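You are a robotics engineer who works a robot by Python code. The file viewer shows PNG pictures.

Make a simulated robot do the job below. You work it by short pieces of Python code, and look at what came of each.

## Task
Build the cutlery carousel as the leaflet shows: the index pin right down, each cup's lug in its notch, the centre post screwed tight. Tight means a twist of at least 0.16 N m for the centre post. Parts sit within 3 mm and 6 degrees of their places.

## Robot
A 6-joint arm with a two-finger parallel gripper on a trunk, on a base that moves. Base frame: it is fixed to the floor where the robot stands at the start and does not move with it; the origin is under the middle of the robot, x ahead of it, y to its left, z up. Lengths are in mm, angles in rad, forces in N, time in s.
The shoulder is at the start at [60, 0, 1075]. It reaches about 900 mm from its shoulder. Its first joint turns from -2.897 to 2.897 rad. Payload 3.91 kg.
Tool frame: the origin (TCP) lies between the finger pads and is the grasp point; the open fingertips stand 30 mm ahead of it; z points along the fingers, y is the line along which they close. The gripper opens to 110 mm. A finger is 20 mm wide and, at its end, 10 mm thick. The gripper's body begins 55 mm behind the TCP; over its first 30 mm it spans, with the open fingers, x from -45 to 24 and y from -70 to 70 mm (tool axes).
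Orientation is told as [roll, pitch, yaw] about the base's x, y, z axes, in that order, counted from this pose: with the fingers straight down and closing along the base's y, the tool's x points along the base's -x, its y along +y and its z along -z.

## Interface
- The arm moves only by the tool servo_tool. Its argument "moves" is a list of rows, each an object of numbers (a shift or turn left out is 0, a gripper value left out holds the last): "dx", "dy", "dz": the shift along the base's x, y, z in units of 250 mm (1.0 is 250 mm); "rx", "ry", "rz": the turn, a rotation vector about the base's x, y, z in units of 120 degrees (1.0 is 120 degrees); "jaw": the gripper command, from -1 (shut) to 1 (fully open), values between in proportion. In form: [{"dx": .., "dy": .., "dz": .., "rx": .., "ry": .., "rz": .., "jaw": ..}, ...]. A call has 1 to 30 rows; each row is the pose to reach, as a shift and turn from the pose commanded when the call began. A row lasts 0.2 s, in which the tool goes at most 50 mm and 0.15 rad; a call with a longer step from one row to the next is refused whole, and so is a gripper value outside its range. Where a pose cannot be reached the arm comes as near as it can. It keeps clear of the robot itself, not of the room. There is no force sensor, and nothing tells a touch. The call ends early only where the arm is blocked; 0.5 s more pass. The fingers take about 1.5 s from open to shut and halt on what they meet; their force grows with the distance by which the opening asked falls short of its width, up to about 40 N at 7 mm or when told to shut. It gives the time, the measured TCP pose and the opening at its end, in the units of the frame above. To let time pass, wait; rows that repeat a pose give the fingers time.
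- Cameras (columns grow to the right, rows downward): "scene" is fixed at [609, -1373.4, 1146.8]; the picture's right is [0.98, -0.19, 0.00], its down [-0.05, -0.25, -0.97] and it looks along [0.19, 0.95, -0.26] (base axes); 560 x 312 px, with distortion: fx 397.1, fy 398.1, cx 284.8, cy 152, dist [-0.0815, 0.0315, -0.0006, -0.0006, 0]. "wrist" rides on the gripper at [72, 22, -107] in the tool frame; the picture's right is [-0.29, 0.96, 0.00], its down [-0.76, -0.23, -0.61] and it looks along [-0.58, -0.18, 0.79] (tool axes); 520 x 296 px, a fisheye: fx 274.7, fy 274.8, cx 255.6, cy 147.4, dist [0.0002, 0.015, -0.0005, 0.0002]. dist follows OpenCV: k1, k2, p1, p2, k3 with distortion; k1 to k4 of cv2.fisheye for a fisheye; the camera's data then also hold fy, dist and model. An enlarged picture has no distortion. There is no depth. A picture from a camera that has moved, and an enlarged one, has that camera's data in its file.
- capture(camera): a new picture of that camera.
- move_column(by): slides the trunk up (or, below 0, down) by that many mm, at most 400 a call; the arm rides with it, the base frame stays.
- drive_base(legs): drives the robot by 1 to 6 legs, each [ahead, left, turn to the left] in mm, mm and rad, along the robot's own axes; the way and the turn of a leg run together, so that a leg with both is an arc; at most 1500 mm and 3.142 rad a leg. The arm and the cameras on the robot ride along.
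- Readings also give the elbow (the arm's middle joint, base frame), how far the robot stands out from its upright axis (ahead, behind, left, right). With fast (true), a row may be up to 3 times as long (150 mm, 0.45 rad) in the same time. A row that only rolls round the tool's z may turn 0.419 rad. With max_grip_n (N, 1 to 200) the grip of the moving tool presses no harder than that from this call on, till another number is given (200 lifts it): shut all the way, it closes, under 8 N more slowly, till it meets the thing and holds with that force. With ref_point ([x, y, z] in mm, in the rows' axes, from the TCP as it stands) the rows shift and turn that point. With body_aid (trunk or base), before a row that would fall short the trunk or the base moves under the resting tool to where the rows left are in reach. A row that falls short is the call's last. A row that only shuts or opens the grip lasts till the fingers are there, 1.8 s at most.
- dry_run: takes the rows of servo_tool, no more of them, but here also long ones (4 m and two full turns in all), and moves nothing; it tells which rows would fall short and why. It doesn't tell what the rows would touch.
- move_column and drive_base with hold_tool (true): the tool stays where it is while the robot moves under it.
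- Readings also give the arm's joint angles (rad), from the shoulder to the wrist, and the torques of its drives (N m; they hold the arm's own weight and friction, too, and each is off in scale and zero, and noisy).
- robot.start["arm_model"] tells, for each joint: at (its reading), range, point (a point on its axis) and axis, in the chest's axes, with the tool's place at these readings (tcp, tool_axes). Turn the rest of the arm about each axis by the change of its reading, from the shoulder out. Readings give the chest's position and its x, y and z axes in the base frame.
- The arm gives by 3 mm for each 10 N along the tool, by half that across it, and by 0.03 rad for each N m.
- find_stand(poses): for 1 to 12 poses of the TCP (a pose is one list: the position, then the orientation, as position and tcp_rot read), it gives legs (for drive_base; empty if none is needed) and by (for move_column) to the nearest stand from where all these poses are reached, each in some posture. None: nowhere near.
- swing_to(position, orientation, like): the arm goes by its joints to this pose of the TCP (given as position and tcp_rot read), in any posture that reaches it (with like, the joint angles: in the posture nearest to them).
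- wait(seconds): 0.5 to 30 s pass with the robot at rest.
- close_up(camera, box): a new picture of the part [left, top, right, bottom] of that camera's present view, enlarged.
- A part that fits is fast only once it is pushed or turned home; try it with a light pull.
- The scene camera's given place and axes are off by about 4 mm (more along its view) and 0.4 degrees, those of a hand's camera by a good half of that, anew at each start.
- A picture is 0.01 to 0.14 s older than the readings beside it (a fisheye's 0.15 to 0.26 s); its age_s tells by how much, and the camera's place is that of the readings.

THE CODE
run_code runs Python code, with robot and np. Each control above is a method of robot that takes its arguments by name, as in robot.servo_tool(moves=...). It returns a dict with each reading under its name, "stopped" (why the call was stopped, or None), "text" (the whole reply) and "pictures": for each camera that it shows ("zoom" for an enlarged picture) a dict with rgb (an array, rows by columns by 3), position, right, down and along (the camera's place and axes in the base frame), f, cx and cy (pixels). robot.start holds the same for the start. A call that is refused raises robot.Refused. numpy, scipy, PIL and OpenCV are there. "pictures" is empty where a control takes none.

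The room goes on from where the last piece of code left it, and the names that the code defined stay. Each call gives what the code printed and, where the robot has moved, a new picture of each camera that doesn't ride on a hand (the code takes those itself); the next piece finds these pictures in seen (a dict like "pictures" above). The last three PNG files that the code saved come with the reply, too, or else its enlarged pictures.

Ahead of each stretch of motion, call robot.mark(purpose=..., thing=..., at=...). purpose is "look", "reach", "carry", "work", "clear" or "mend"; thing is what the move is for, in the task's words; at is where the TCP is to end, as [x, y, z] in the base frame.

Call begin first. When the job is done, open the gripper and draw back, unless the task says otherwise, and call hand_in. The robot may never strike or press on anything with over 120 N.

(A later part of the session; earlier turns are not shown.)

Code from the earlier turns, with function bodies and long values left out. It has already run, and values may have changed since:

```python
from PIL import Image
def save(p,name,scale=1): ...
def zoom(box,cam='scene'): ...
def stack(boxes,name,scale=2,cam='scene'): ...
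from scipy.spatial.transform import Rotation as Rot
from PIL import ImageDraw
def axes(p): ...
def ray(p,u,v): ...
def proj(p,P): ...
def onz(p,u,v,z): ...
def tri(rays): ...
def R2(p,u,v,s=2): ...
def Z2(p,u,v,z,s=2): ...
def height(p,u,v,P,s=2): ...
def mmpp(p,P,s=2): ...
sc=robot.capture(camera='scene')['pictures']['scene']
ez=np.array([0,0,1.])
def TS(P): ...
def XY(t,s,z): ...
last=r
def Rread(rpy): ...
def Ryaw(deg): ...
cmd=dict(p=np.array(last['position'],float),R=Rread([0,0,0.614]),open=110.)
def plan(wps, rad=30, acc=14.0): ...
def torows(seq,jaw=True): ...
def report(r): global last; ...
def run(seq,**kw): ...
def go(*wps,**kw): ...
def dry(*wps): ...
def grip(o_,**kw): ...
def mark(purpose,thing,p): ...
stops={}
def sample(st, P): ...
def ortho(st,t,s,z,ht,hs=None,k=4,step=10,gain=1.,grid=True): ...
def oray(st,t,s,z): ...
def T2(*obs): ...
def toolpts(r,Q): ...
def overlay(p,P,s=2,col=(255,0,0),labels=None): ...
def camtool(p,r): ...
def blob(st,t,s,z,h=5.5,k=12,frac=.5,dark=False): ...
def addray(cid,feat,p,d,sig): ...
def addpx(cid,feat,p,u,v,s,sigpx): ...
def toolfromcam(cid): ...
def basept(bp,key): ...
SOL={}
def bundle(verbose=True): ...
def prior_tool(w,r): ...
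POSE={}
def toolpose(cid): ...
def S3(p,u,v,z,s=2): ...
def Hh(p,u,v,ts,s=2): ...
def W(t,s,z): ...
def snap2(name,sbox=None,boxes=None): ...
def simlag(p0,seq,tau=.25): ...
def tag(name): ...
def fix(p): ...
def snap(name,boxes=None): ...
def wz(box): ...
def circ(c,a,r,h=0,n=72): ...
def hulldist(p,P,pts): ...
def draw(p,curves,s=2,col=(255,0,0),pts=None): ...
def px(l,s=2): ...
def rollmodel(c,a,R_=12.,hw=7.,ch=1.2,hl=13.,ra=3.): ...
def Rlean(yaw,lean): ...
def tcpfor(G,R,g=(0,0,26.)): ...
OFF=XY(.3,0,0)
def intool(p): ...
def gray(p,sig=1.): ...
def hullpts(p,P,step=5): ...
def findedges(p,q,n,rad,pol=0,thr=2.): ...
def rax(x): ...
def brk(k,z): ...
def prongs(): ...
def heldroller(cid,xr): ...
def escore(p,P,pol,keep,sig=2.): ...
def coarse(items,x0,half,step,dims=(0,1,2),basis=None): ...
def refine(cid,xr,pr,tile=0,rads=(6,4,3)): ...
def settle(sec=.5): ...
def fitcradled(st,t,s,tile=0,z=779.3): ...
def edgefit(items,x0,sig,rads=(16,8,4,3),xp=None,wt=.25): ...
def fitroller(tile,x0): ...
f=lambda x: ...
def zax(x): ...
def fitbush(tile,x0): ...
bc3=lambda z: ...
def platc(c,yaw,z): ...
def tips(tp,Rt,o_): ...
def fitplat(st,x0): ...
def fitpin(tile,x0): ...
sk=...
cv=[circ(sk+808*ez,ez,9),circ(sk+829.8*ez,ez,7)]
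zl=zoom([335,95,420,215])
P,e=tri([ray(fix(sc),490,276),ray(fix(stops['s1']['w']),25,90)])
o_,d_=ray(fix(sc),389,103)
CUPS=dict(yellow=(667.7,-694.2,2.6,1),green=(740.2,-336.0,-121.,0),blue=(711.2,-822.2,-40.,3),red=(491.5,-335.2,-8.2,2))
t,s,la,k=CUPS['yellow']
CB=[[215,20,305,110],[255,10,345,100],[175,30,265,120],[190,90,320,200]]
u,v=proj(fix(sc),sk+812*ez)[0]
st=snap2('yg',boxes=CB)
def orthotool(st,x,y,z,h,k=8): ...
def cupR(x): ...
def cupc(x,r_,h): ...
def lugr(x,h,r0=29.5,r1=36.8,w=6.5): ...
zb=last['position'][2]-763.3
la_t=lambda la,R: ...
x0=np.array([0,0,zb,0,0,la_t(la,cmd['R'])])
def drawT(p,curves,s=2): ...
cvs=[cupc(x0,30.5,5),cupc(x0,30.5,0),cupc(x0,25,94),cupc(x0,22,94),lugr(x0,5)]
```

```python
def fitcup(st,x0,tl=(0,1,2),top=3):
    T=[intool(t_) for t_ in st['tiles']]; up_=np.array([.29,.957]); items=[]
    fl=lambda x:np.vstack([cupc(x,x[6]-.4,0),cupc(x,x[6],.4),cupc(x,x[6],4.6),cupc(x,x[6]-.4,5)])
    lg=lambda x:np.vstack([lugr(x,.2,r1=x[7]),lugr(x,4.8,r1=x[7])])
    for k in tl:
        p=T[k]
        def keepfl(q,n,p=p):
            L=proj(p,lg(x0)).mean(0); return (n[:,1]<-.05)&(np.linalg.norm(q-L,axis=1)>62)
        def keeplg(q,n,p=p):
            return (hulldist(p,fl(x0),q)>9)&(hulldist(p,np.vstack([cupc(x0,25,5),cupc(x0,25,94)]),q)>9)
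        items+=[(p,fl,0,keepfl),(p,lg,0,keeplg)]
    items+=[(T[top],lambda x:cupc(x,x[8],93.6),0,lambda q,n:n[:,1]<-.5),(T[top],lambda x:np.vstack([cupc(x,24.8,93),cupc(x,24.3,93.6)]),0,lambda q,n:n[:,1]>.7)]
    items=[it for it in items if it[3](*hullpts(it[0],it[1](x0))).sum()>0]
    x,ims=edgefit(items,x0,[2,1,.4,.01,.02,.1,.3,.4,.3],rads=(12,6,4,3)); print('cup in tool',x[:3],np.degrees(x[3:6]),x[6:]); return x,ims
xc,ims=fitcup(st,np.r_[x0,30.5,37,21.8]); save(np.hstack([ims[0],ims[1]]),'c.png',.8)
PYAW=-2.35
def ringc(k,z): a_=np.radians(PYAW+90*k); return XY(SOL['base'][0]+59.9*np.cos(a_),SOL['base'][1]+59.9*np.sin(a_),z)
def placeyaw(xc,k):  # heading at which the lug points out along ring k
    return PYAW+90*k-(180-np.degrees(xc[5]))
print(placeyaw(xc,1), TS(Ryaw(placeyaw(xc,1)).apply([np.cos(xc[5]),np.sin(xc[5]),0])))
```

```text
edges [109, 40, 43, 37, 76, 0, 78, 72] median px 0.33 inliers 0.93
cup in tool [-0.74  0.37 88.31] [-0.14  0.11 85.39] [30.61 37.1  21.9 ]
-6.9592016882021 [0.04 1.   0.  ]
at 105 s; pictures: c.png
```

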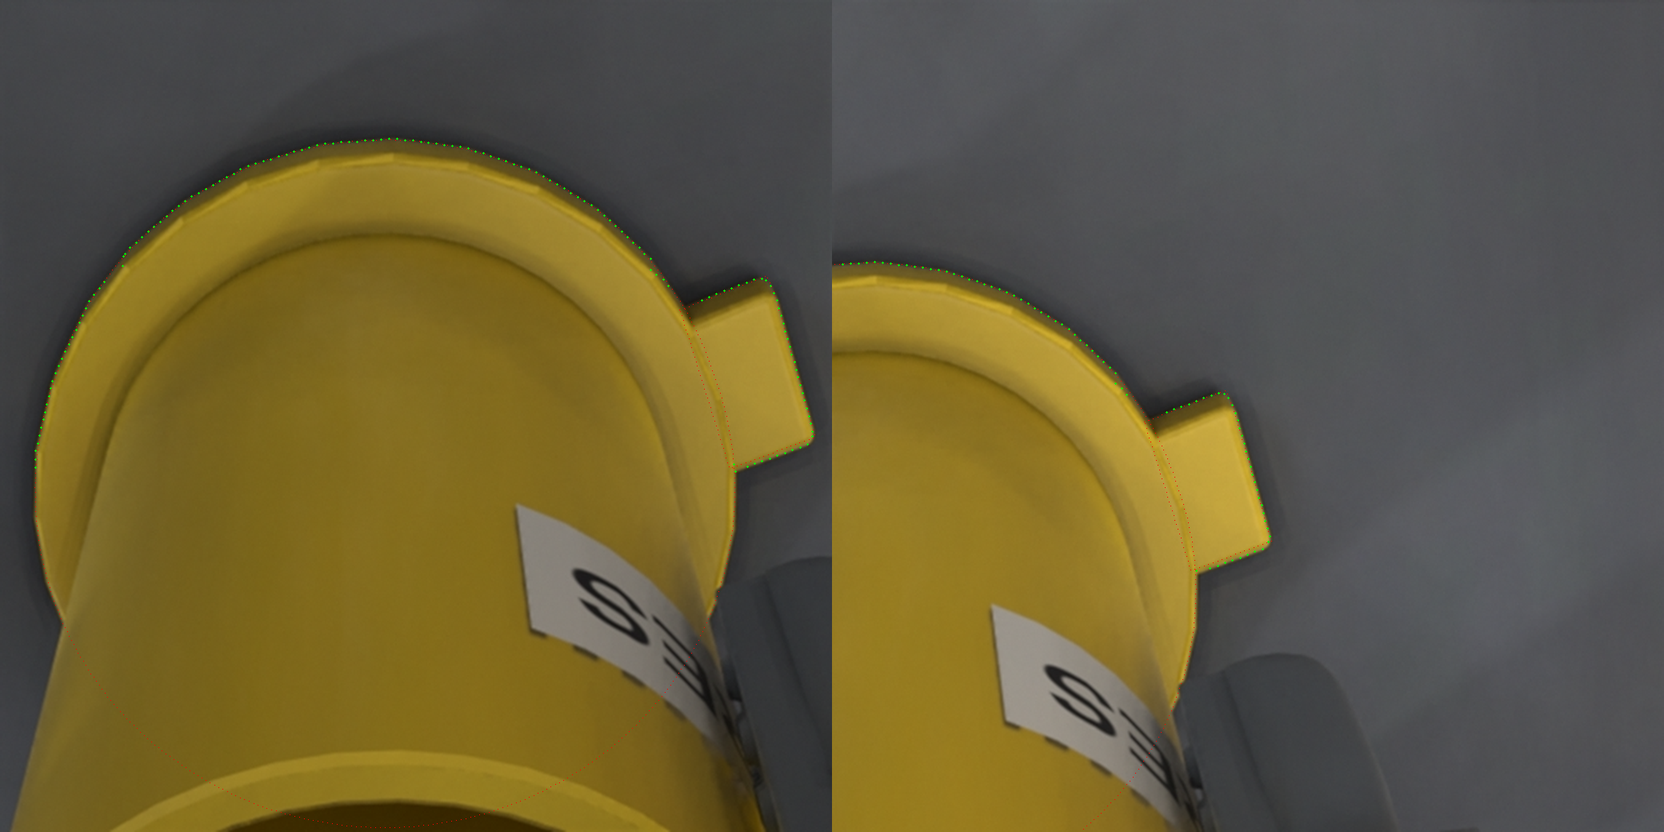

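```python
def ringcurves(k):
    a_=np.radians(PYAW+90*k); c=ringc(k,813); out=[circ(c,ez,34.5),circ(c,ez,32.5)]
    for sg in (1,-1):
        b_=a_+sg*np.radians(13.4); out.append(np.array([c+XY(np.cos(b_),np.sin(b_),0)*r_ for r_ in (31.5,34.5)]))
    return out
def heldcup(tp,Rt,xc): return [tp+Rt.apply(C) for C in (cupc(xc,xc[6],0),cupc(xc,xc[6],5),lugr(xc,5,r1=xc[7]),lugr(xc,0,r1=xc[7]))]
def hovercup(name,xc,k,boxes=None):
    settle()
    u,v=proj(fix(sc),ringc(k,822))[0]
    st=snap2(name,sbox=[u-21,v-12,u+21,v+12],boxes=boxes or CB)
    tp,Rt=cmd['p']+OFF,cmd['R']; POSE[name]=(tp,Rt); return st,tp,Rt
k=1; Rp=Ryaw(placeyaw(xc,k)); g=xc[:3]
mark('carry','yellow cup',tcpfor(ringc(k,808),Rp,g))
go(dict(p=cmd['p']+80*ez,v=30,r=30),dict(p=tcpfor(ringc(k,843)-OFF,Rp,g),R=Rp,v=40,r=10),dict(p=tcpfor(ringc(k,818)-OFF,Rp,g),v=9))
st,tp,Rt=hovercup('yp',xc,k)
cv=ringcurves(k)+heldcup(tp,Rt,xc)
save(np.hstack([draw(st['tiles'][i],cv) for i in (2,1)]),'a.png',.8); save(draw(st['sc'],cv),'b.png')
```

```text
t=109.3 stopped None TS [ 521.31 -441.46  906.8 ] err [ 0.38 -0.06  0.49] roterr(mrad) [ 1.5 -4.2  3.5] open 49.3 q [-0.351, 0.571, 0.0, 1.922, 0.0, 0.646, 0.468] tau [-0.57, -10.79, 2.39, -5.93, -0.05, 0.07, 0.01]
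t=109.8 stopped None TS [ 521.31 -441.46  906.9 ] err [ 0.38 -0.06  0.59] roterr(mrad) [ 1.5 -4.2  3.5] open 49.3 q [-0.351, 0.571, 0.0, 1.922, 0.0, 0.646, 0.468] tau [-0.65, -10.53, 2.07, -5.78, -0.02, 0.07, 0.04]
at 110 s; pictures: scene, a.png, b.png
```

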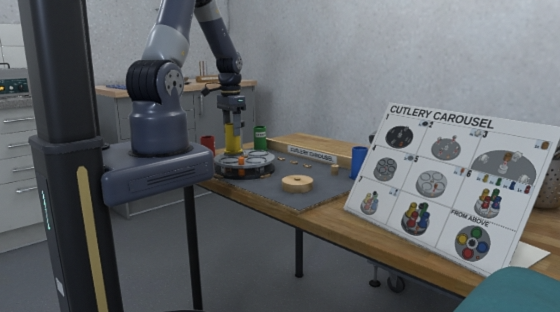

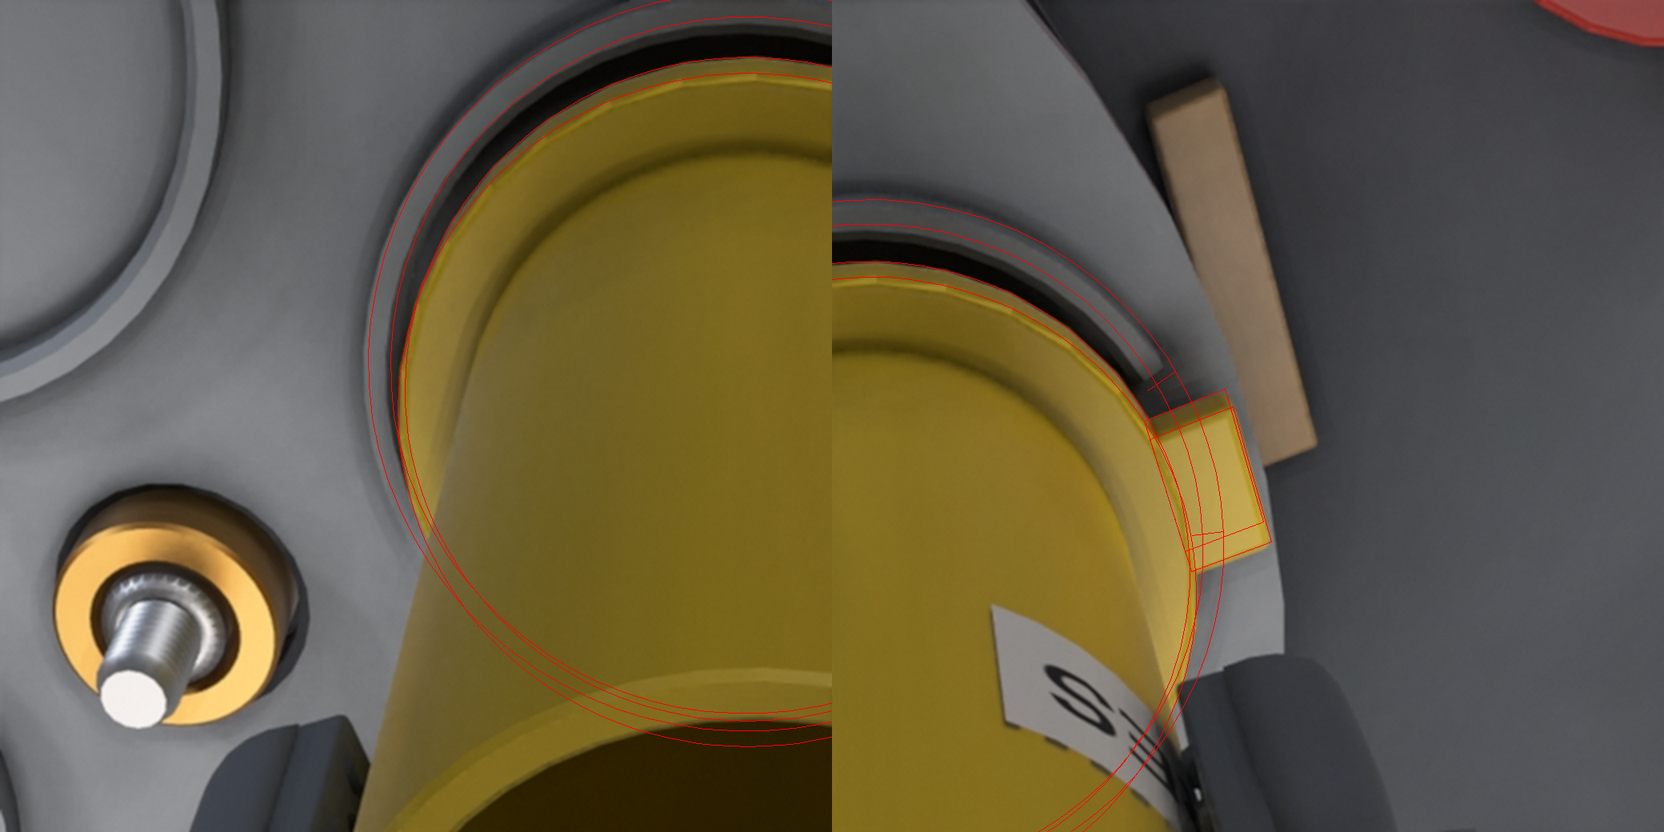

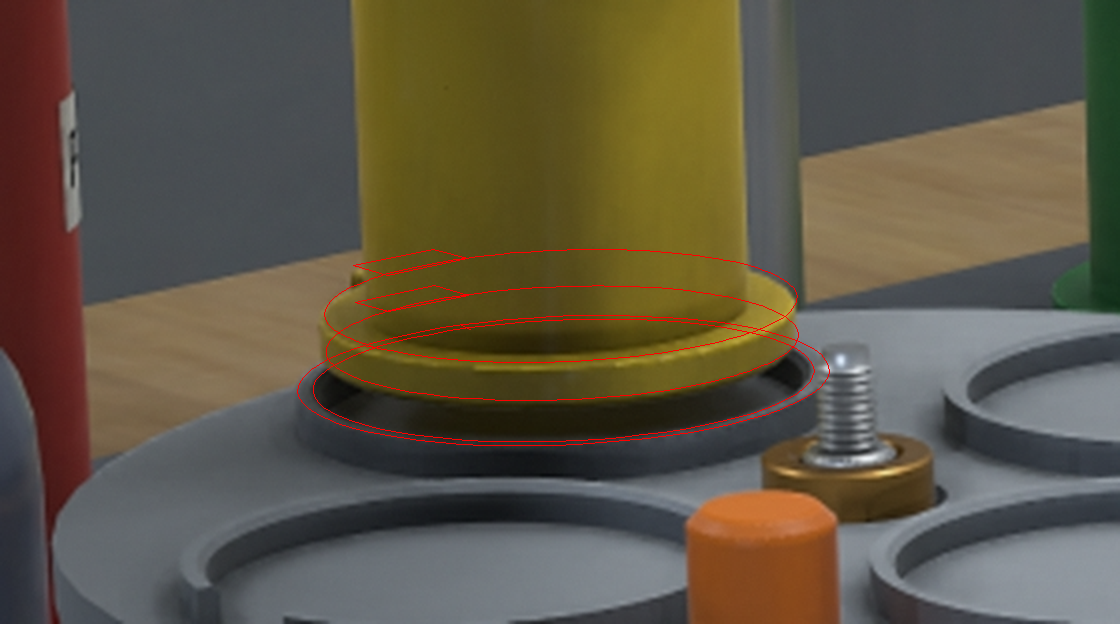

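```python
go(dict(p=cmd['p']+XY(0,-.35,-10.3),v=4))
u,v=proj(fix(sc),ringc(k,822))[0]
st=snap2('yq',sbox=[u-21,v-12,u+21,v+12],boxes=CB[:3])
seat=lambda k:[circ(ringc(k,813),ez,30.6),circ(ringc(k,813),ez,34.5)]
save(np.hstack([st['tiles'][i]['rgb'] for i in (2,1)]),'a.png',1.6); save(draw(st['sc'],seat(k)),'b.png')
```

```text
t=110.8 stopped None TS [ 520.51 -440.53  897.2 ] err [-0.43  1.23  1.19] roterr(mrad) [-0.7 -6.   1.5] open 49.3 q [-0.349, 0.593, 0.0, 1.923, -0.003, 0.62, 0.471] tau [-0.54, -9.05, 1.78, -4.37, -0.12, 0.05, 0.05]
at 111 s; pictures: scene, a.png, b.png
```

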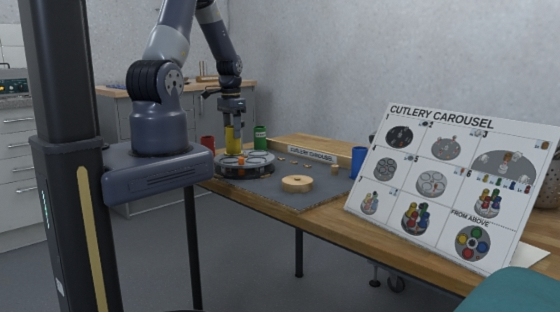

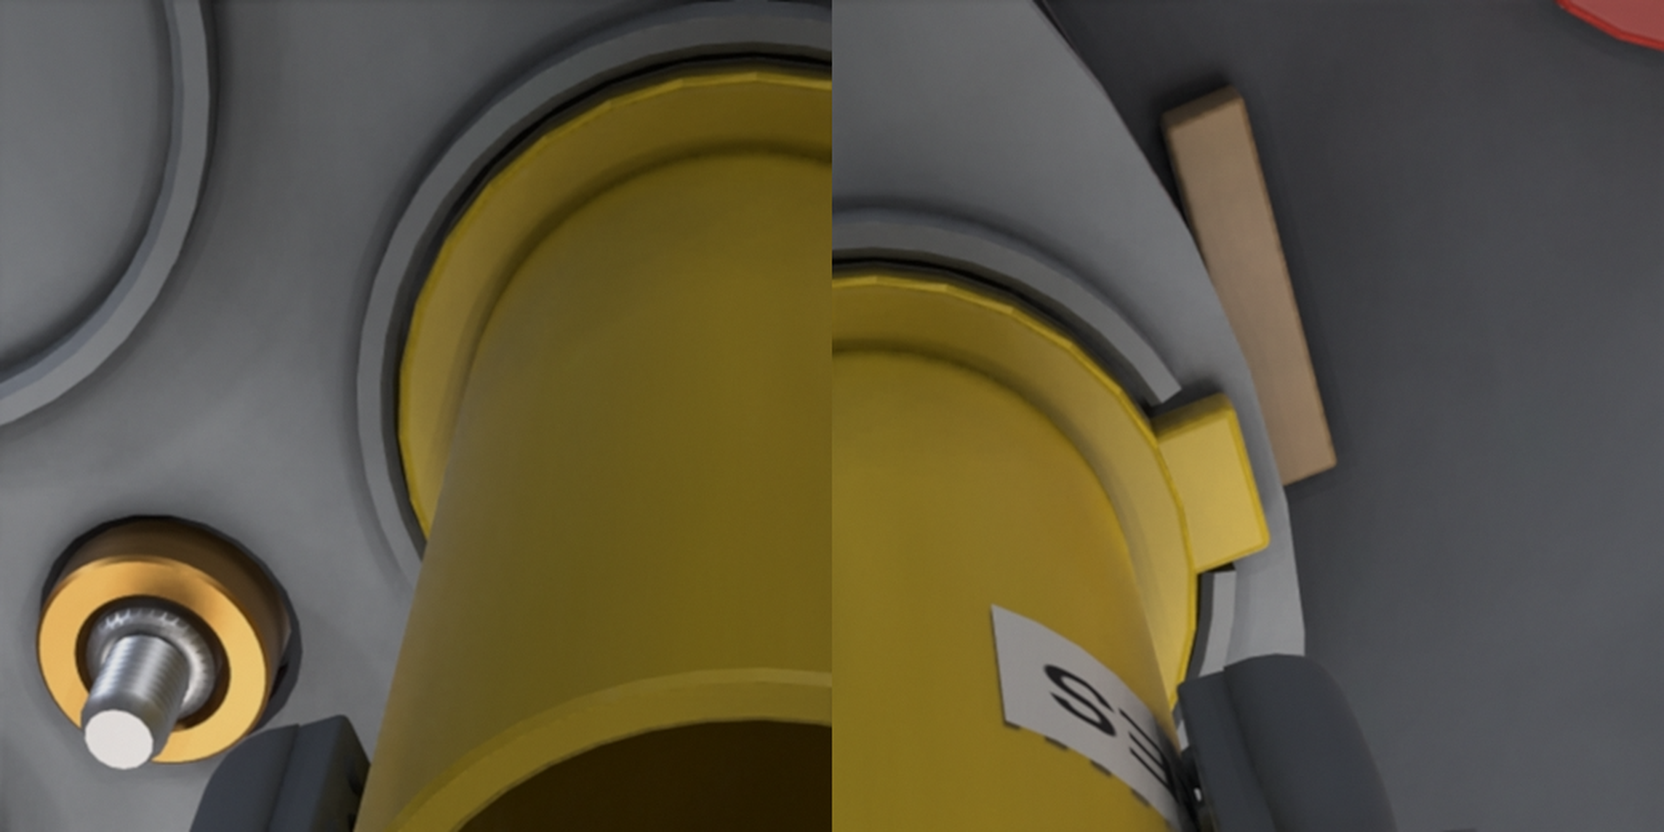

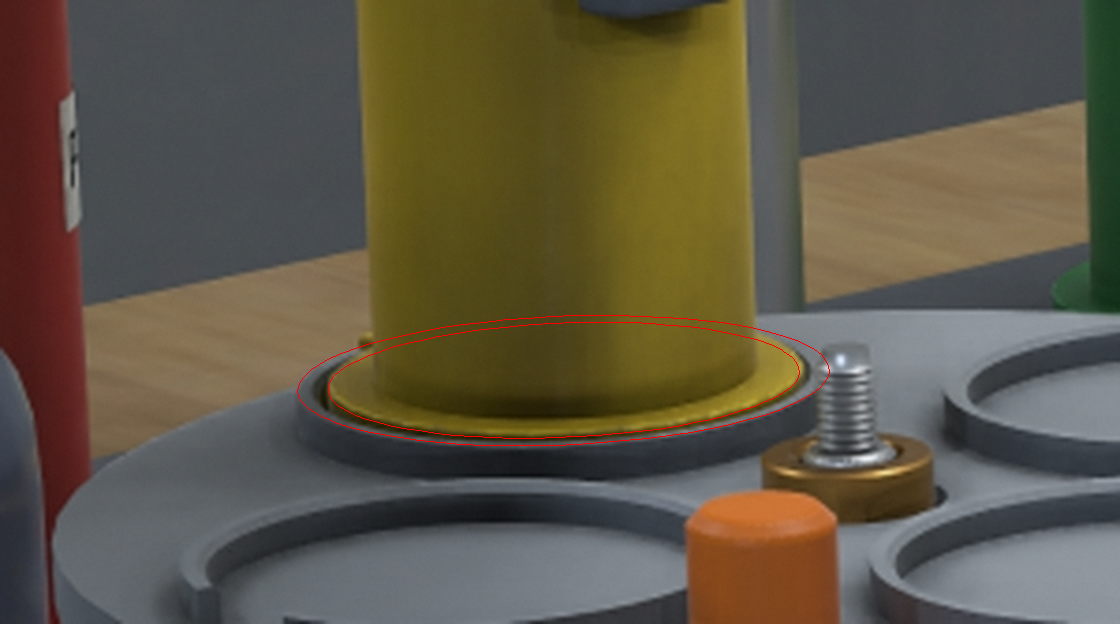

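```python
mark('clear','yellow cup',cmd['p']+50*ez)
grip(68)
t,s,la,k=CUPS['green']
mark('reach','green cup',W(t,s,852))
go(dict(p=cmd['p']+56*ez,v=22,r=10),dict(p=W(t,s,945),v=40,r=25),dict(p=W(t,s,900),v=20,r=0),dict(p=W(t,s,852),v=14))
u,v=proj(fix(sc),XY(t,s,812))[0]
st=snap2('gh',sbox=[u-38,v-22,u+38,v+22],boxes=[])
save(st['w'],'a.png',2); save(st['sc'],'b.png',2)
```

```text
t=111.6 stopped None TS [ 520.28 -441.71  895.8 ] err [-0.66  0.04 -0.21] roterr(mrad) [-1.5 -3.9  1.5] open 68.5 q [-0.351, 0.597, 0.0, 1.925, -0.005, 0.616, 0.473] tau [-0.28, -11.2, 2.06, -5.05, 0.02, 0.09, -0.03]
t=115.3 stopped None TS [ 740.06 -337.53  850.7 ] err [ 0.16 -1.53 -1.3 ] roterr(mrad) [-1.5 -3.9  1.5] open 68.5 q [-0.387, 1.141, 0.0, 0.962, -0.003, 1.035, 0.51] tau [-0.64, -18.57, 1.94, -7.64, 0.01, -0.01, 0.03]
at 115 s; pictures: scene, a.png, b.png
```

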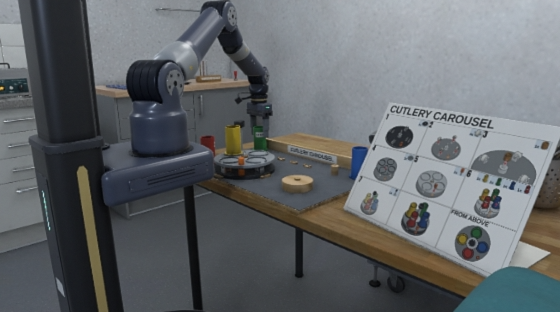

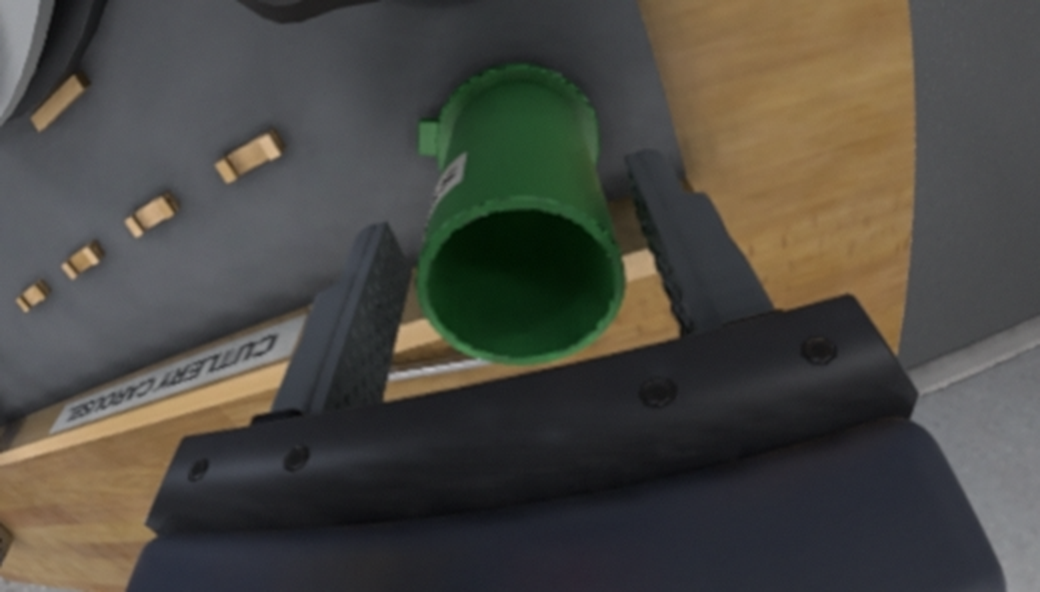

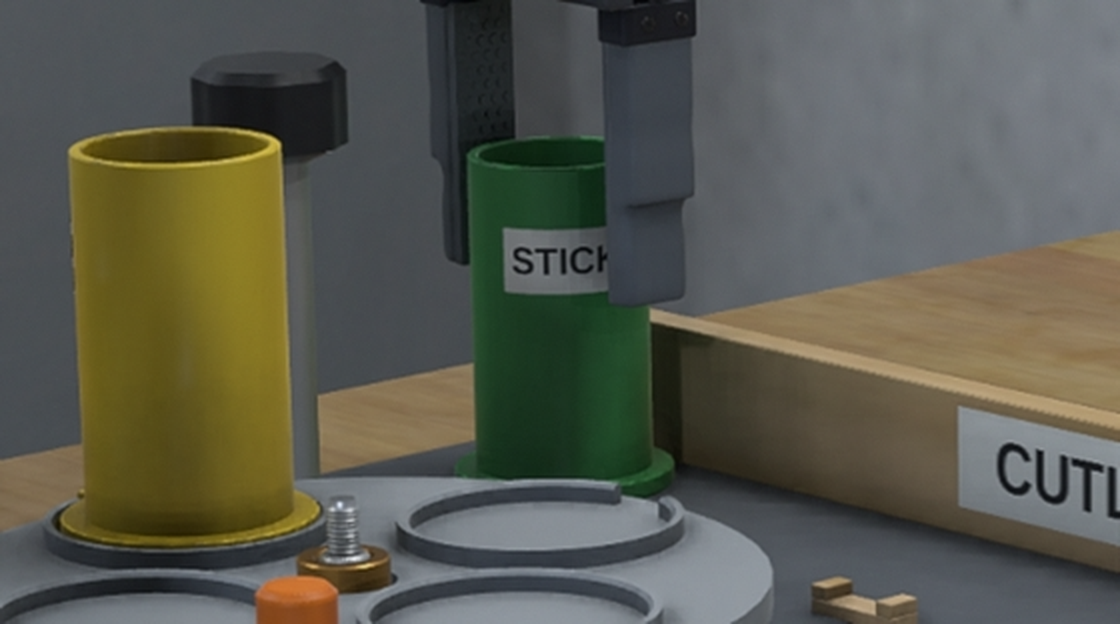

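```python
grip(0,max_grip_n=25)
st=snap2('gg',boxes=CB)
x0=np.array([0,0,last['position'][2]*.5+cmd['p'][2]*.5-763.3,0,0,la_t(la,cmd['R']),30.6,37.1,21.9])
xc,ims=fitcup(st,x0); save(np.hstack([ims[0],ims[2]]),'c.png',.8)
if 47<last['opening']<51 and abs(xc[5]-x0[5])<.06:
    yw=(placeyaw(xc,k)+180)%360-180; print(yw); Rp=Ryaw(yw); g=xc[:3]; p0=cmd['p'].copy()
    Rm=Ryaw(-7+(yw+7)*.45)
    mark('carry','green cup',tcpfor(ringc(k,808),Rp,g))
    go(dict(p=p0+XY(-5,0,25),v=16,r=5),dict(p=p0+XY(-8,-5,70),v=28,r=20),dict(p=W(690,-435,926),R=Rm,v=36,r=45),dict(p=tcpfor(ringc(k,838)-OFF,Rp,g),R=Rp,v=34,r=8),dict(p=tcpfor(ringc(k,818)-OFF,Rp,g),v=9))
    st,tp,Rt=hovercup('gp',xc,k)
    cv=ringcurves(k)+heldcup(tp,Rt,xc)
    save(np.hstack([draw(st['tiles'][i],cv) for i in (2,1)]),'a.png',.8); save(draw(st['sc'],cv),'b.png')
```

```text
t=117.0 stopped None TS [ 738.82 -336.16  852.5 ] err [-1.08 -0.16  0.5 ] roterr(mrad) [-6.1 -0.3  0.5] open 49.4 q [-0.389, 1.14, 0.0, 0.963, -0.005, 1.04, 0.511] tau [-1.16, -18.1, 1.78, -9.01, -0.23, 0.06, 0.02]
edges [121, 5, 67, 0, 64, 37, 78, 66] median px 0.39 inliers 0.82
cup in tool [-0.67  0.35 88.28] [ -0.26   0.31 -66.9 ] [30.73 37.26 22.12]
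110.74724244924738
t=122.6 stopped None TS [ 578.85 -505.25  905.9 ] err [-0.82 -1.31 -0.38] roterr(mrad) [-3.2 -0.1  0.1] open 49.4 q [-0.145, 0.642, 0.0, 1.782, -0.005, 0.719, -1.785] tau [-0.28, -11.96, 1.94, -6.08, -0.1, 0.09, 0.0]
t=123.1 stopped None TS [ 578.77 -505.19  906.1 ] err [-0.9  -1.25 -0.18] roterr(mrad) [-3.2 -0.1  0.1] open 49.4 q [-0.145, 0.641, 0.0, 1.782, -0.005, 0.719, -1.785] tau [-0.52, -12.14, 1.77, -6.28, -0.09, 0.03, 0.05]
at 123 s; pictures: scene, c.png, a.png, b.png
```

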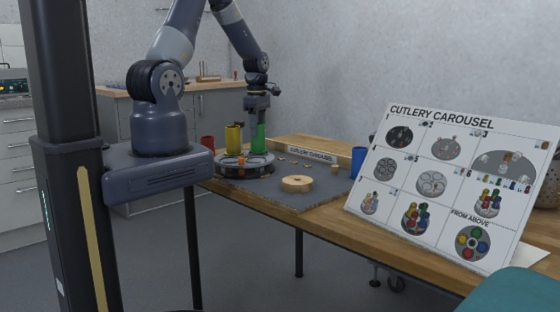

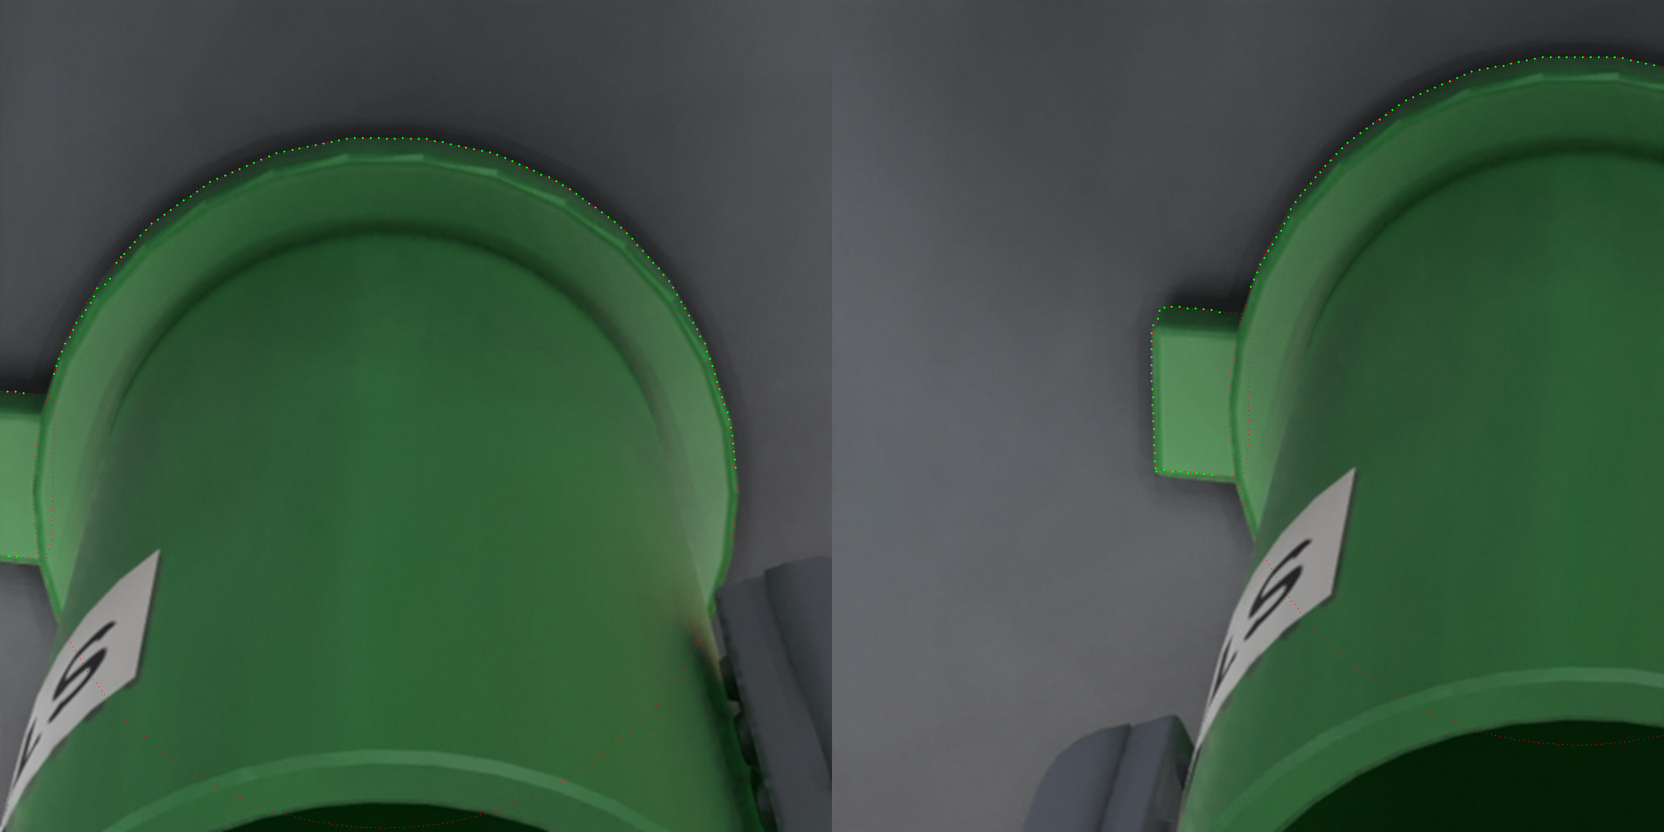

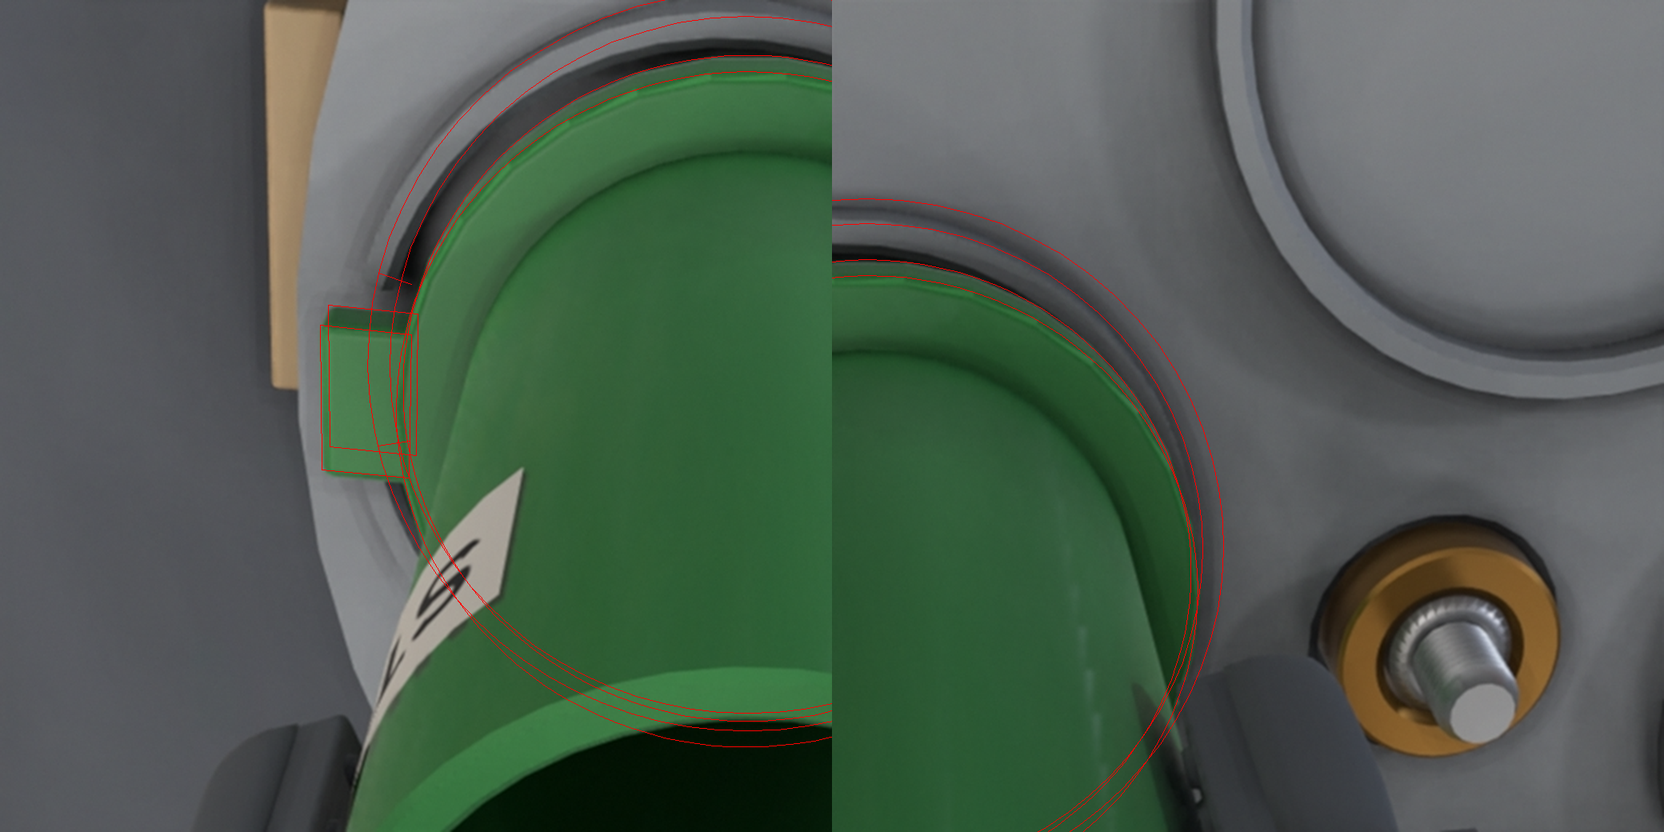

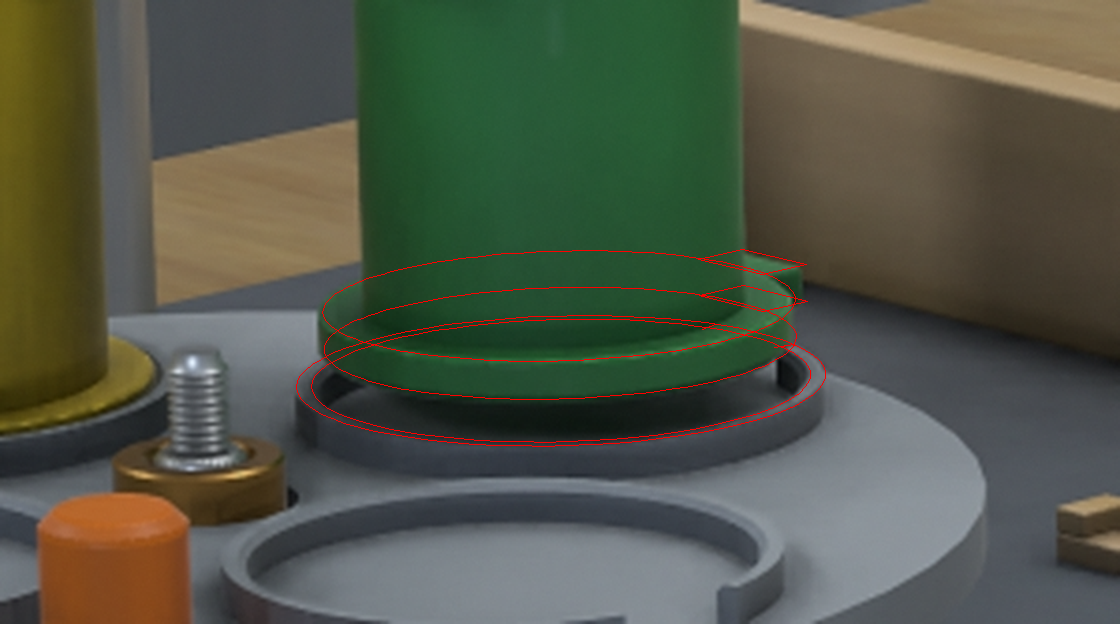

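```python
def refinecup(name,xc,k,tl=(0,1,2)):
    st=stops[name]; tp,Rt=POSE[name]; held=[tp+Rt.apply(np.vstack(C)) for C in ([cupc(xc,xc[6],0),cupc(xc,xc[6],5),cupc(xc,25,94)],[lugr(xc,0,r1=xc[7]),lugr(xc,5,r1=xc[7])])]
    items=[]
    for i in tl:
        p=fix(st['tiles'][i])
        keep=lambda q,n,p=p:(hulldist(p,held[0],q)>14)&(hulldist(p,held[1],q)>25)&(n[:,1]<.3)
        items+=[(p,lambda x:circ(ringc(k,813),ez,34.5,n=90)-x,0,keep),(p,lambda x:circ(ringc(k,812),ez,31.5,n=90)-x,0,lambda q,n,p=p:(hulldist(p,held[0],q)>5)&(hulldist(p,held[1],q)>25)&(n[:,1]<.3))]
        keep2=lambda q,n,p=p:(hulldist(p,held[0],q)>14)
        items+=[(p,lambda x:circ(bc3(813.4),ez,7.15)-x,0,keep2),(p,lambda x:circ(bc3(826.7),ez,2.95)-x,0,keep2)]
    def vis(it):
        q,n=hullpts(it[0],it[1](np.zeros(3))); m=it[3](q,n)&(q>5).all(1)&(q<515).all(1); return m.sum()>8
    items=[it for it in items if vis(it)]
    ps=fix(st['sc']); fl=tp+Rt.apply(np.vstack([cupc(xc,xc[6]-.3,0),cupc(xc,xc[6],.3),cupc(xc,xc[6],5)]))[::2]; bd=tp+Rt.apply(np.vstack([cupc(xc,24.8,10),cupc(xc,24.8,40)]))[::2]
    items+=[(ps,lambda x:fl+x,0,lambda q,n:n[:,1]>-.1),(ps,lambda x:bd+x,0,lambda q,n:abs(n[:,1])<.1)]
    x0=coarse(items,[0,0,0],2.1,.7)
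    x,ims=edgefit(items,x0,[1.5,1.5,1.5],rads=(5,3,3),xp=[0,0,0]); c_=tp+x+Rt.apply(xc[:3]); print('delta',TS(x),'cup foot',TS(c_),'ring',TS(ringc(k,808))); return c_,ims
c_,ims=refinecup('gp',xc,0); save(np.hstack(ims[:-1]),'a.png',.6); save(ims[-1],'b.png')
```

```text
code27:7: RuntimeWarning: Mean of empty slice.
  return np.clip(v,-15,15).mean()
numpy/_core/_methods.py:144: RuntimeWarning: invalid value encountered in divide
  ret = ret.dtype.type(ret / rcount)
edges [103, 36, 41, 0, 46, 24, 72, 31, 51, 45] median px 0.6 inliers 0.77
delta [-1.94 -1.64 -0.12] cup foot [ 577.47 -505.07  817.88] ring [ 579.41 -503.43  808.  ]
at 123 s; pictures: a.png, b.png
```

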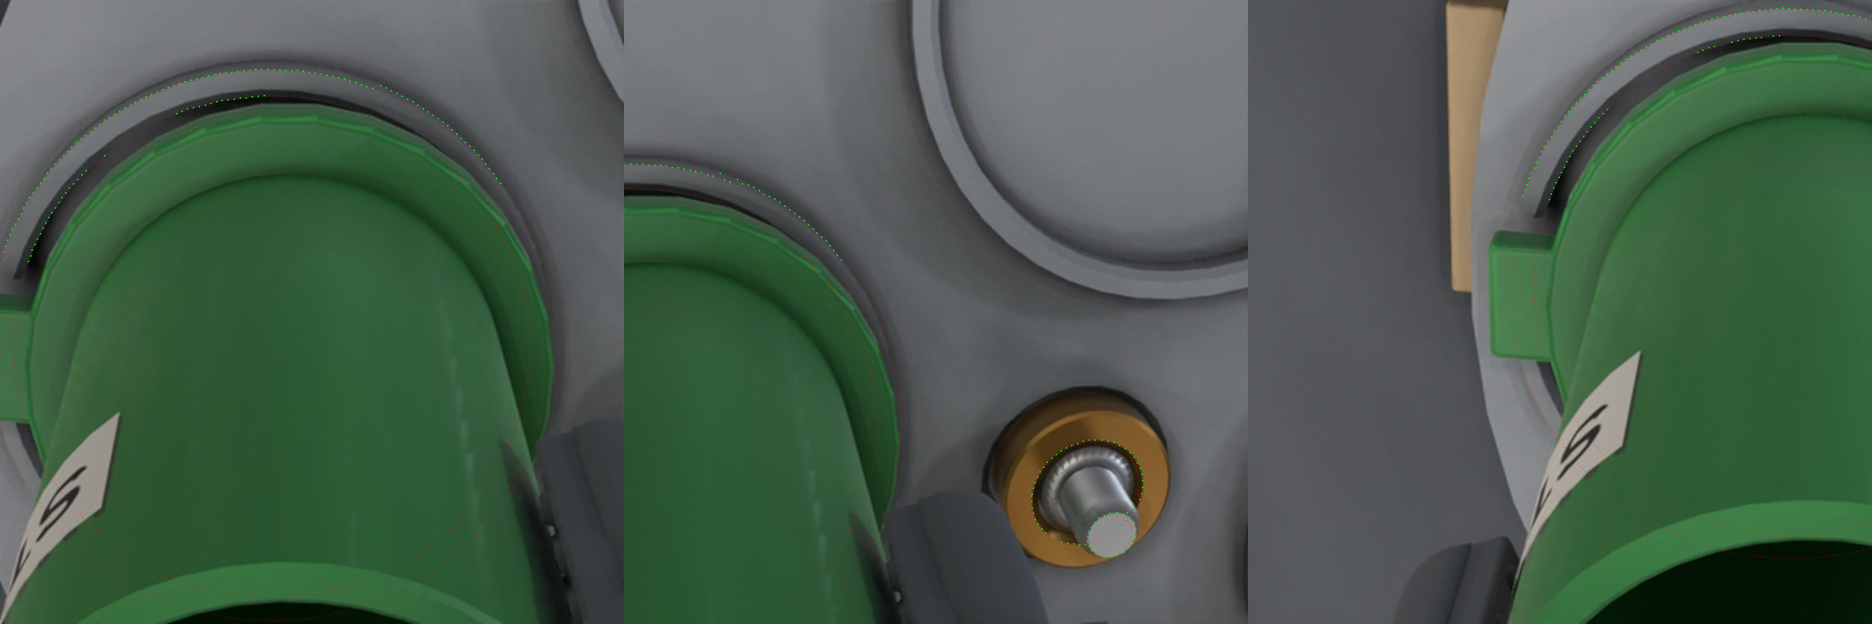

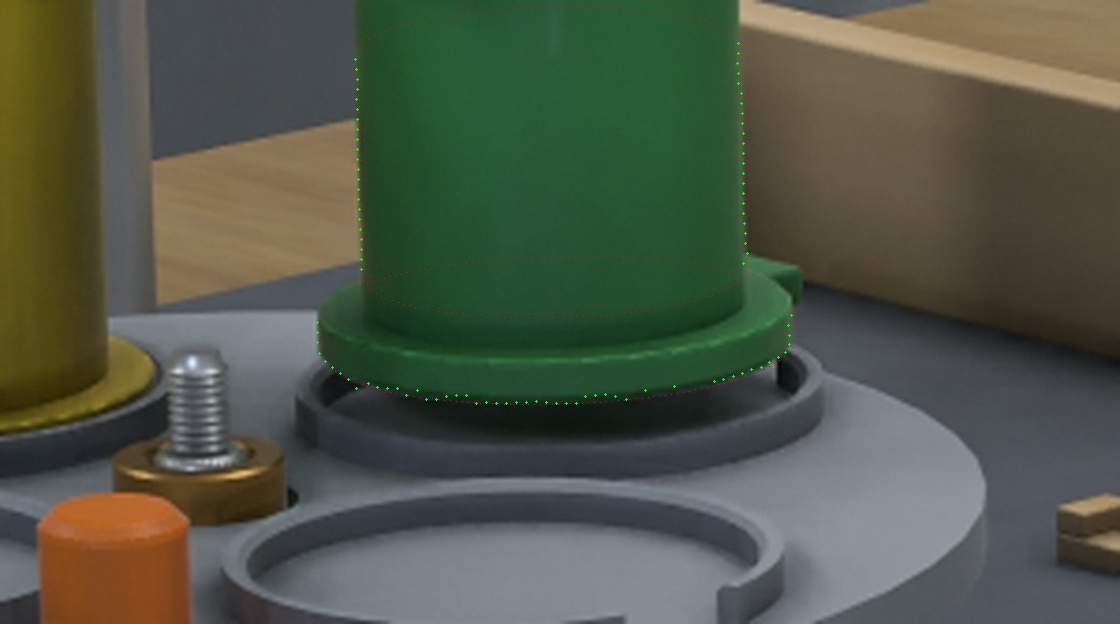

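```python
p0=cmd['p'].copy(); d=XY(1.7,1.5,0)
go(dict(p=p0+d-2*ez,v=2.5,r=.8),dict(p=p0+d-10.5*ez,v=3.5))
u,v=proj(fix(sc),ringc(k,822))[0]
st=snap2('gq',sbox=[u-21,v-12,u+21,v+12],boxes=CB[:3])
save(np.hstack([st['tiles'][i]['rgb'] for i in (2,1)]),'a.png',1.6); save(draw(st['sc'],seat(k)),'b.png')
```

```text
t=124.3 stopped None TS [ 580.89 -502.89  897.1 ] err [-0.48 -0.45  1.32] roterr(mrad) [-3.2 -0.1  0.1] open 49.4 q [-0.15, 0.668, 0.0, 1.778, -0.005, 0.695, -1.78] tau [-0.4, -12.43, 1.9, -5.34, 0.02, 0.04, -0.03]
at 124 s; pictures: scene, a.png, b.png
```

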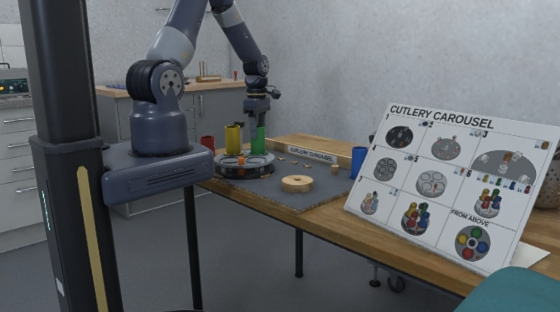

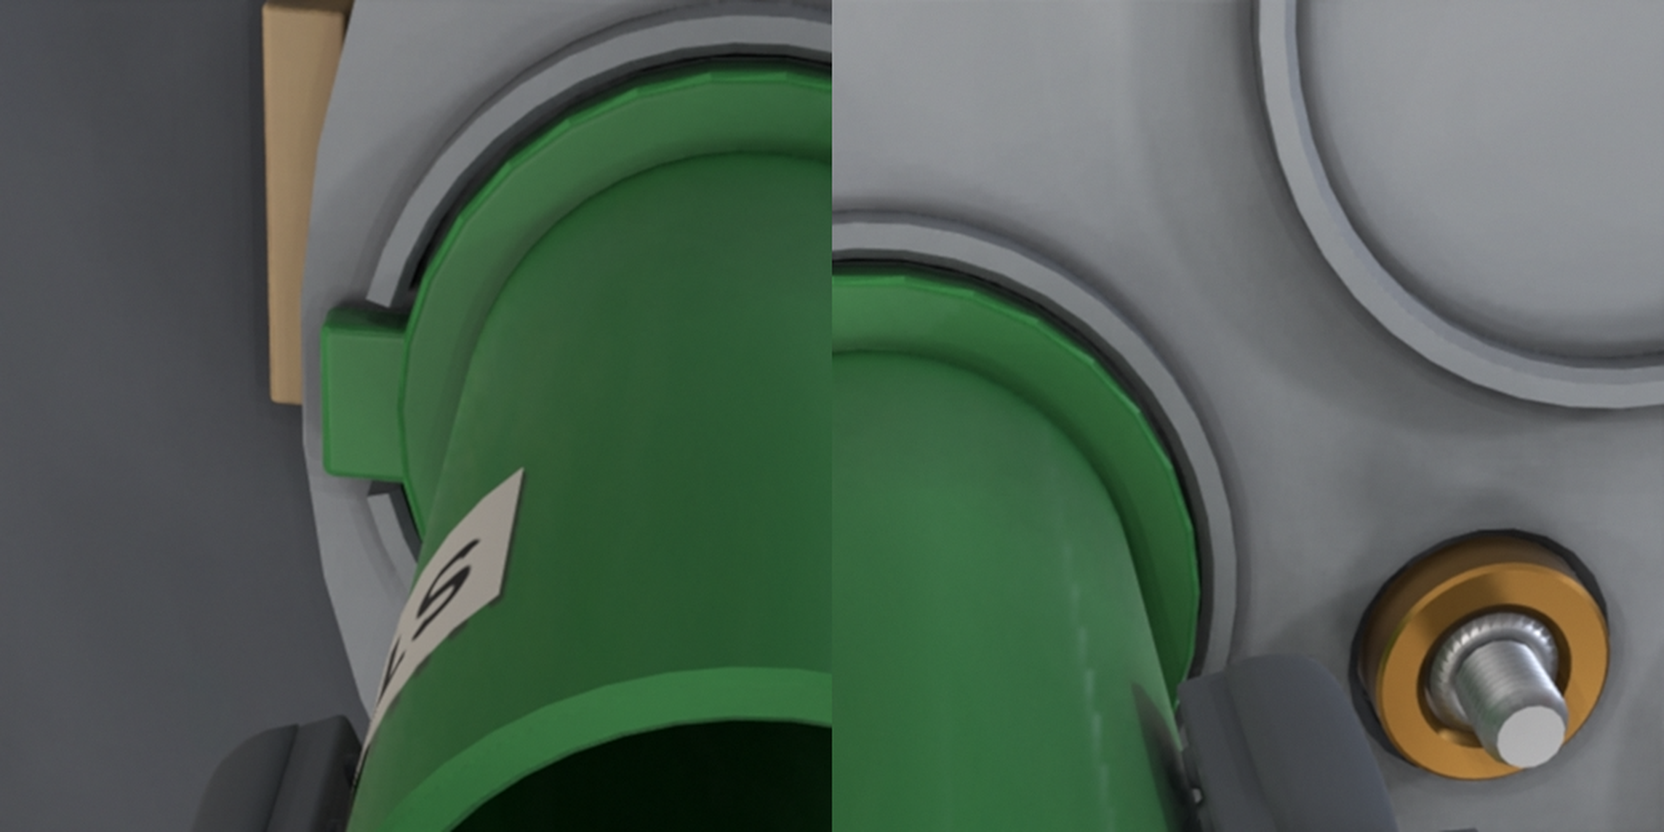

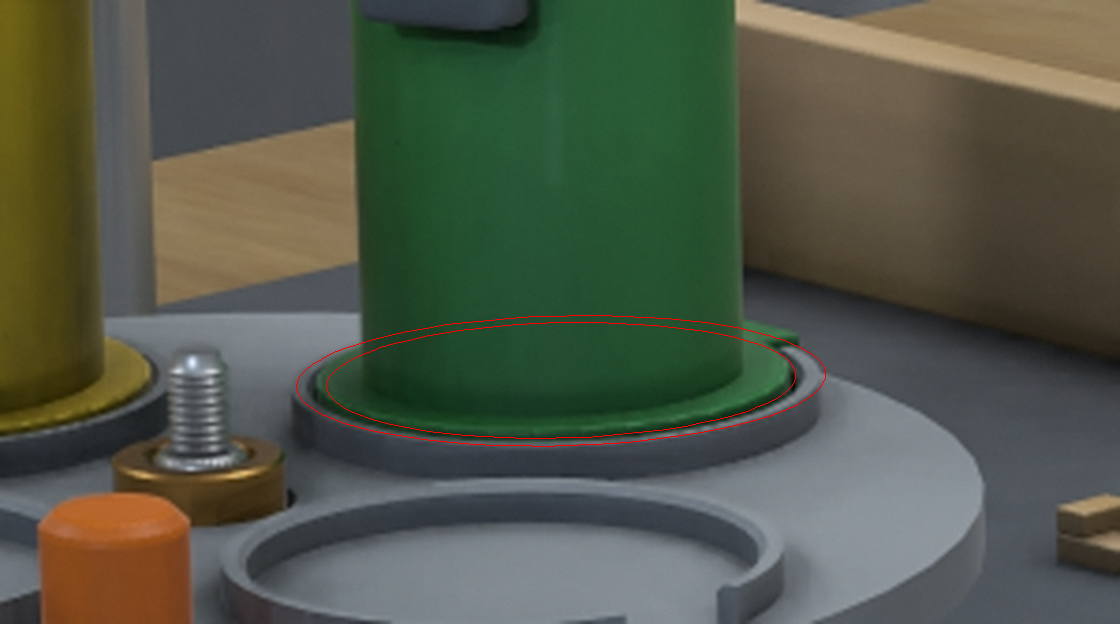

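```python
mark('clear','green cup',cmd['p']+50*ez)
grip(68)
t,s,la,k=CUPS['blue']
mark('reach','blue cup',W(t,s,852))
wps=[dict(p=cmd['p']+54*ez,v=22,r=10),dict(p=W(t,s,925),R=Ryaw(78),v=42,r=15),dict(p=W(t,s,897),v=18,r=0),dict(p=W(t,s,852),v=13)]
dry(*wps); go(*wps)
u,v=proj(fix(sc),XY(t,s,812))[0]
st=snap2('blh',sbox=[u-38,v-22,u+38,v+22],boxes=[])
save(st['w'],'a.png',2); save(st['sc'],'b.png',2)
```

```text
t=125.9 stopped None TS [ 580.72 -501.91  895.2 ] err [-0.65  0.52 -0.58] roterr(mrad) [-3.2 -0.1  0.1] open 68.5 q [-0.152, 0.672, 0.0, 1.777, -0.005, 0.695, -1.778] tau [-0.69, -11.89, 2.03, -6.16, -0.13, 0.06, 0.04]
17 rows
every row is in reach
t=129.8 stopped None TS [ 710.22 -822.95  852.8 ] err [-0.68 -0.75  0.8 ] roterr(mrad) [-2.9  0.6  2.6] open 68.5 q [0.464, 1.114, 0.0, 1.021, -0.003, 1.005, -1.826] tau [0.18, -18.23, 1.9, -7.65, -0.07, 0.02, -0.03]
at 130 s; pictures: scene, a.png, b.png
```

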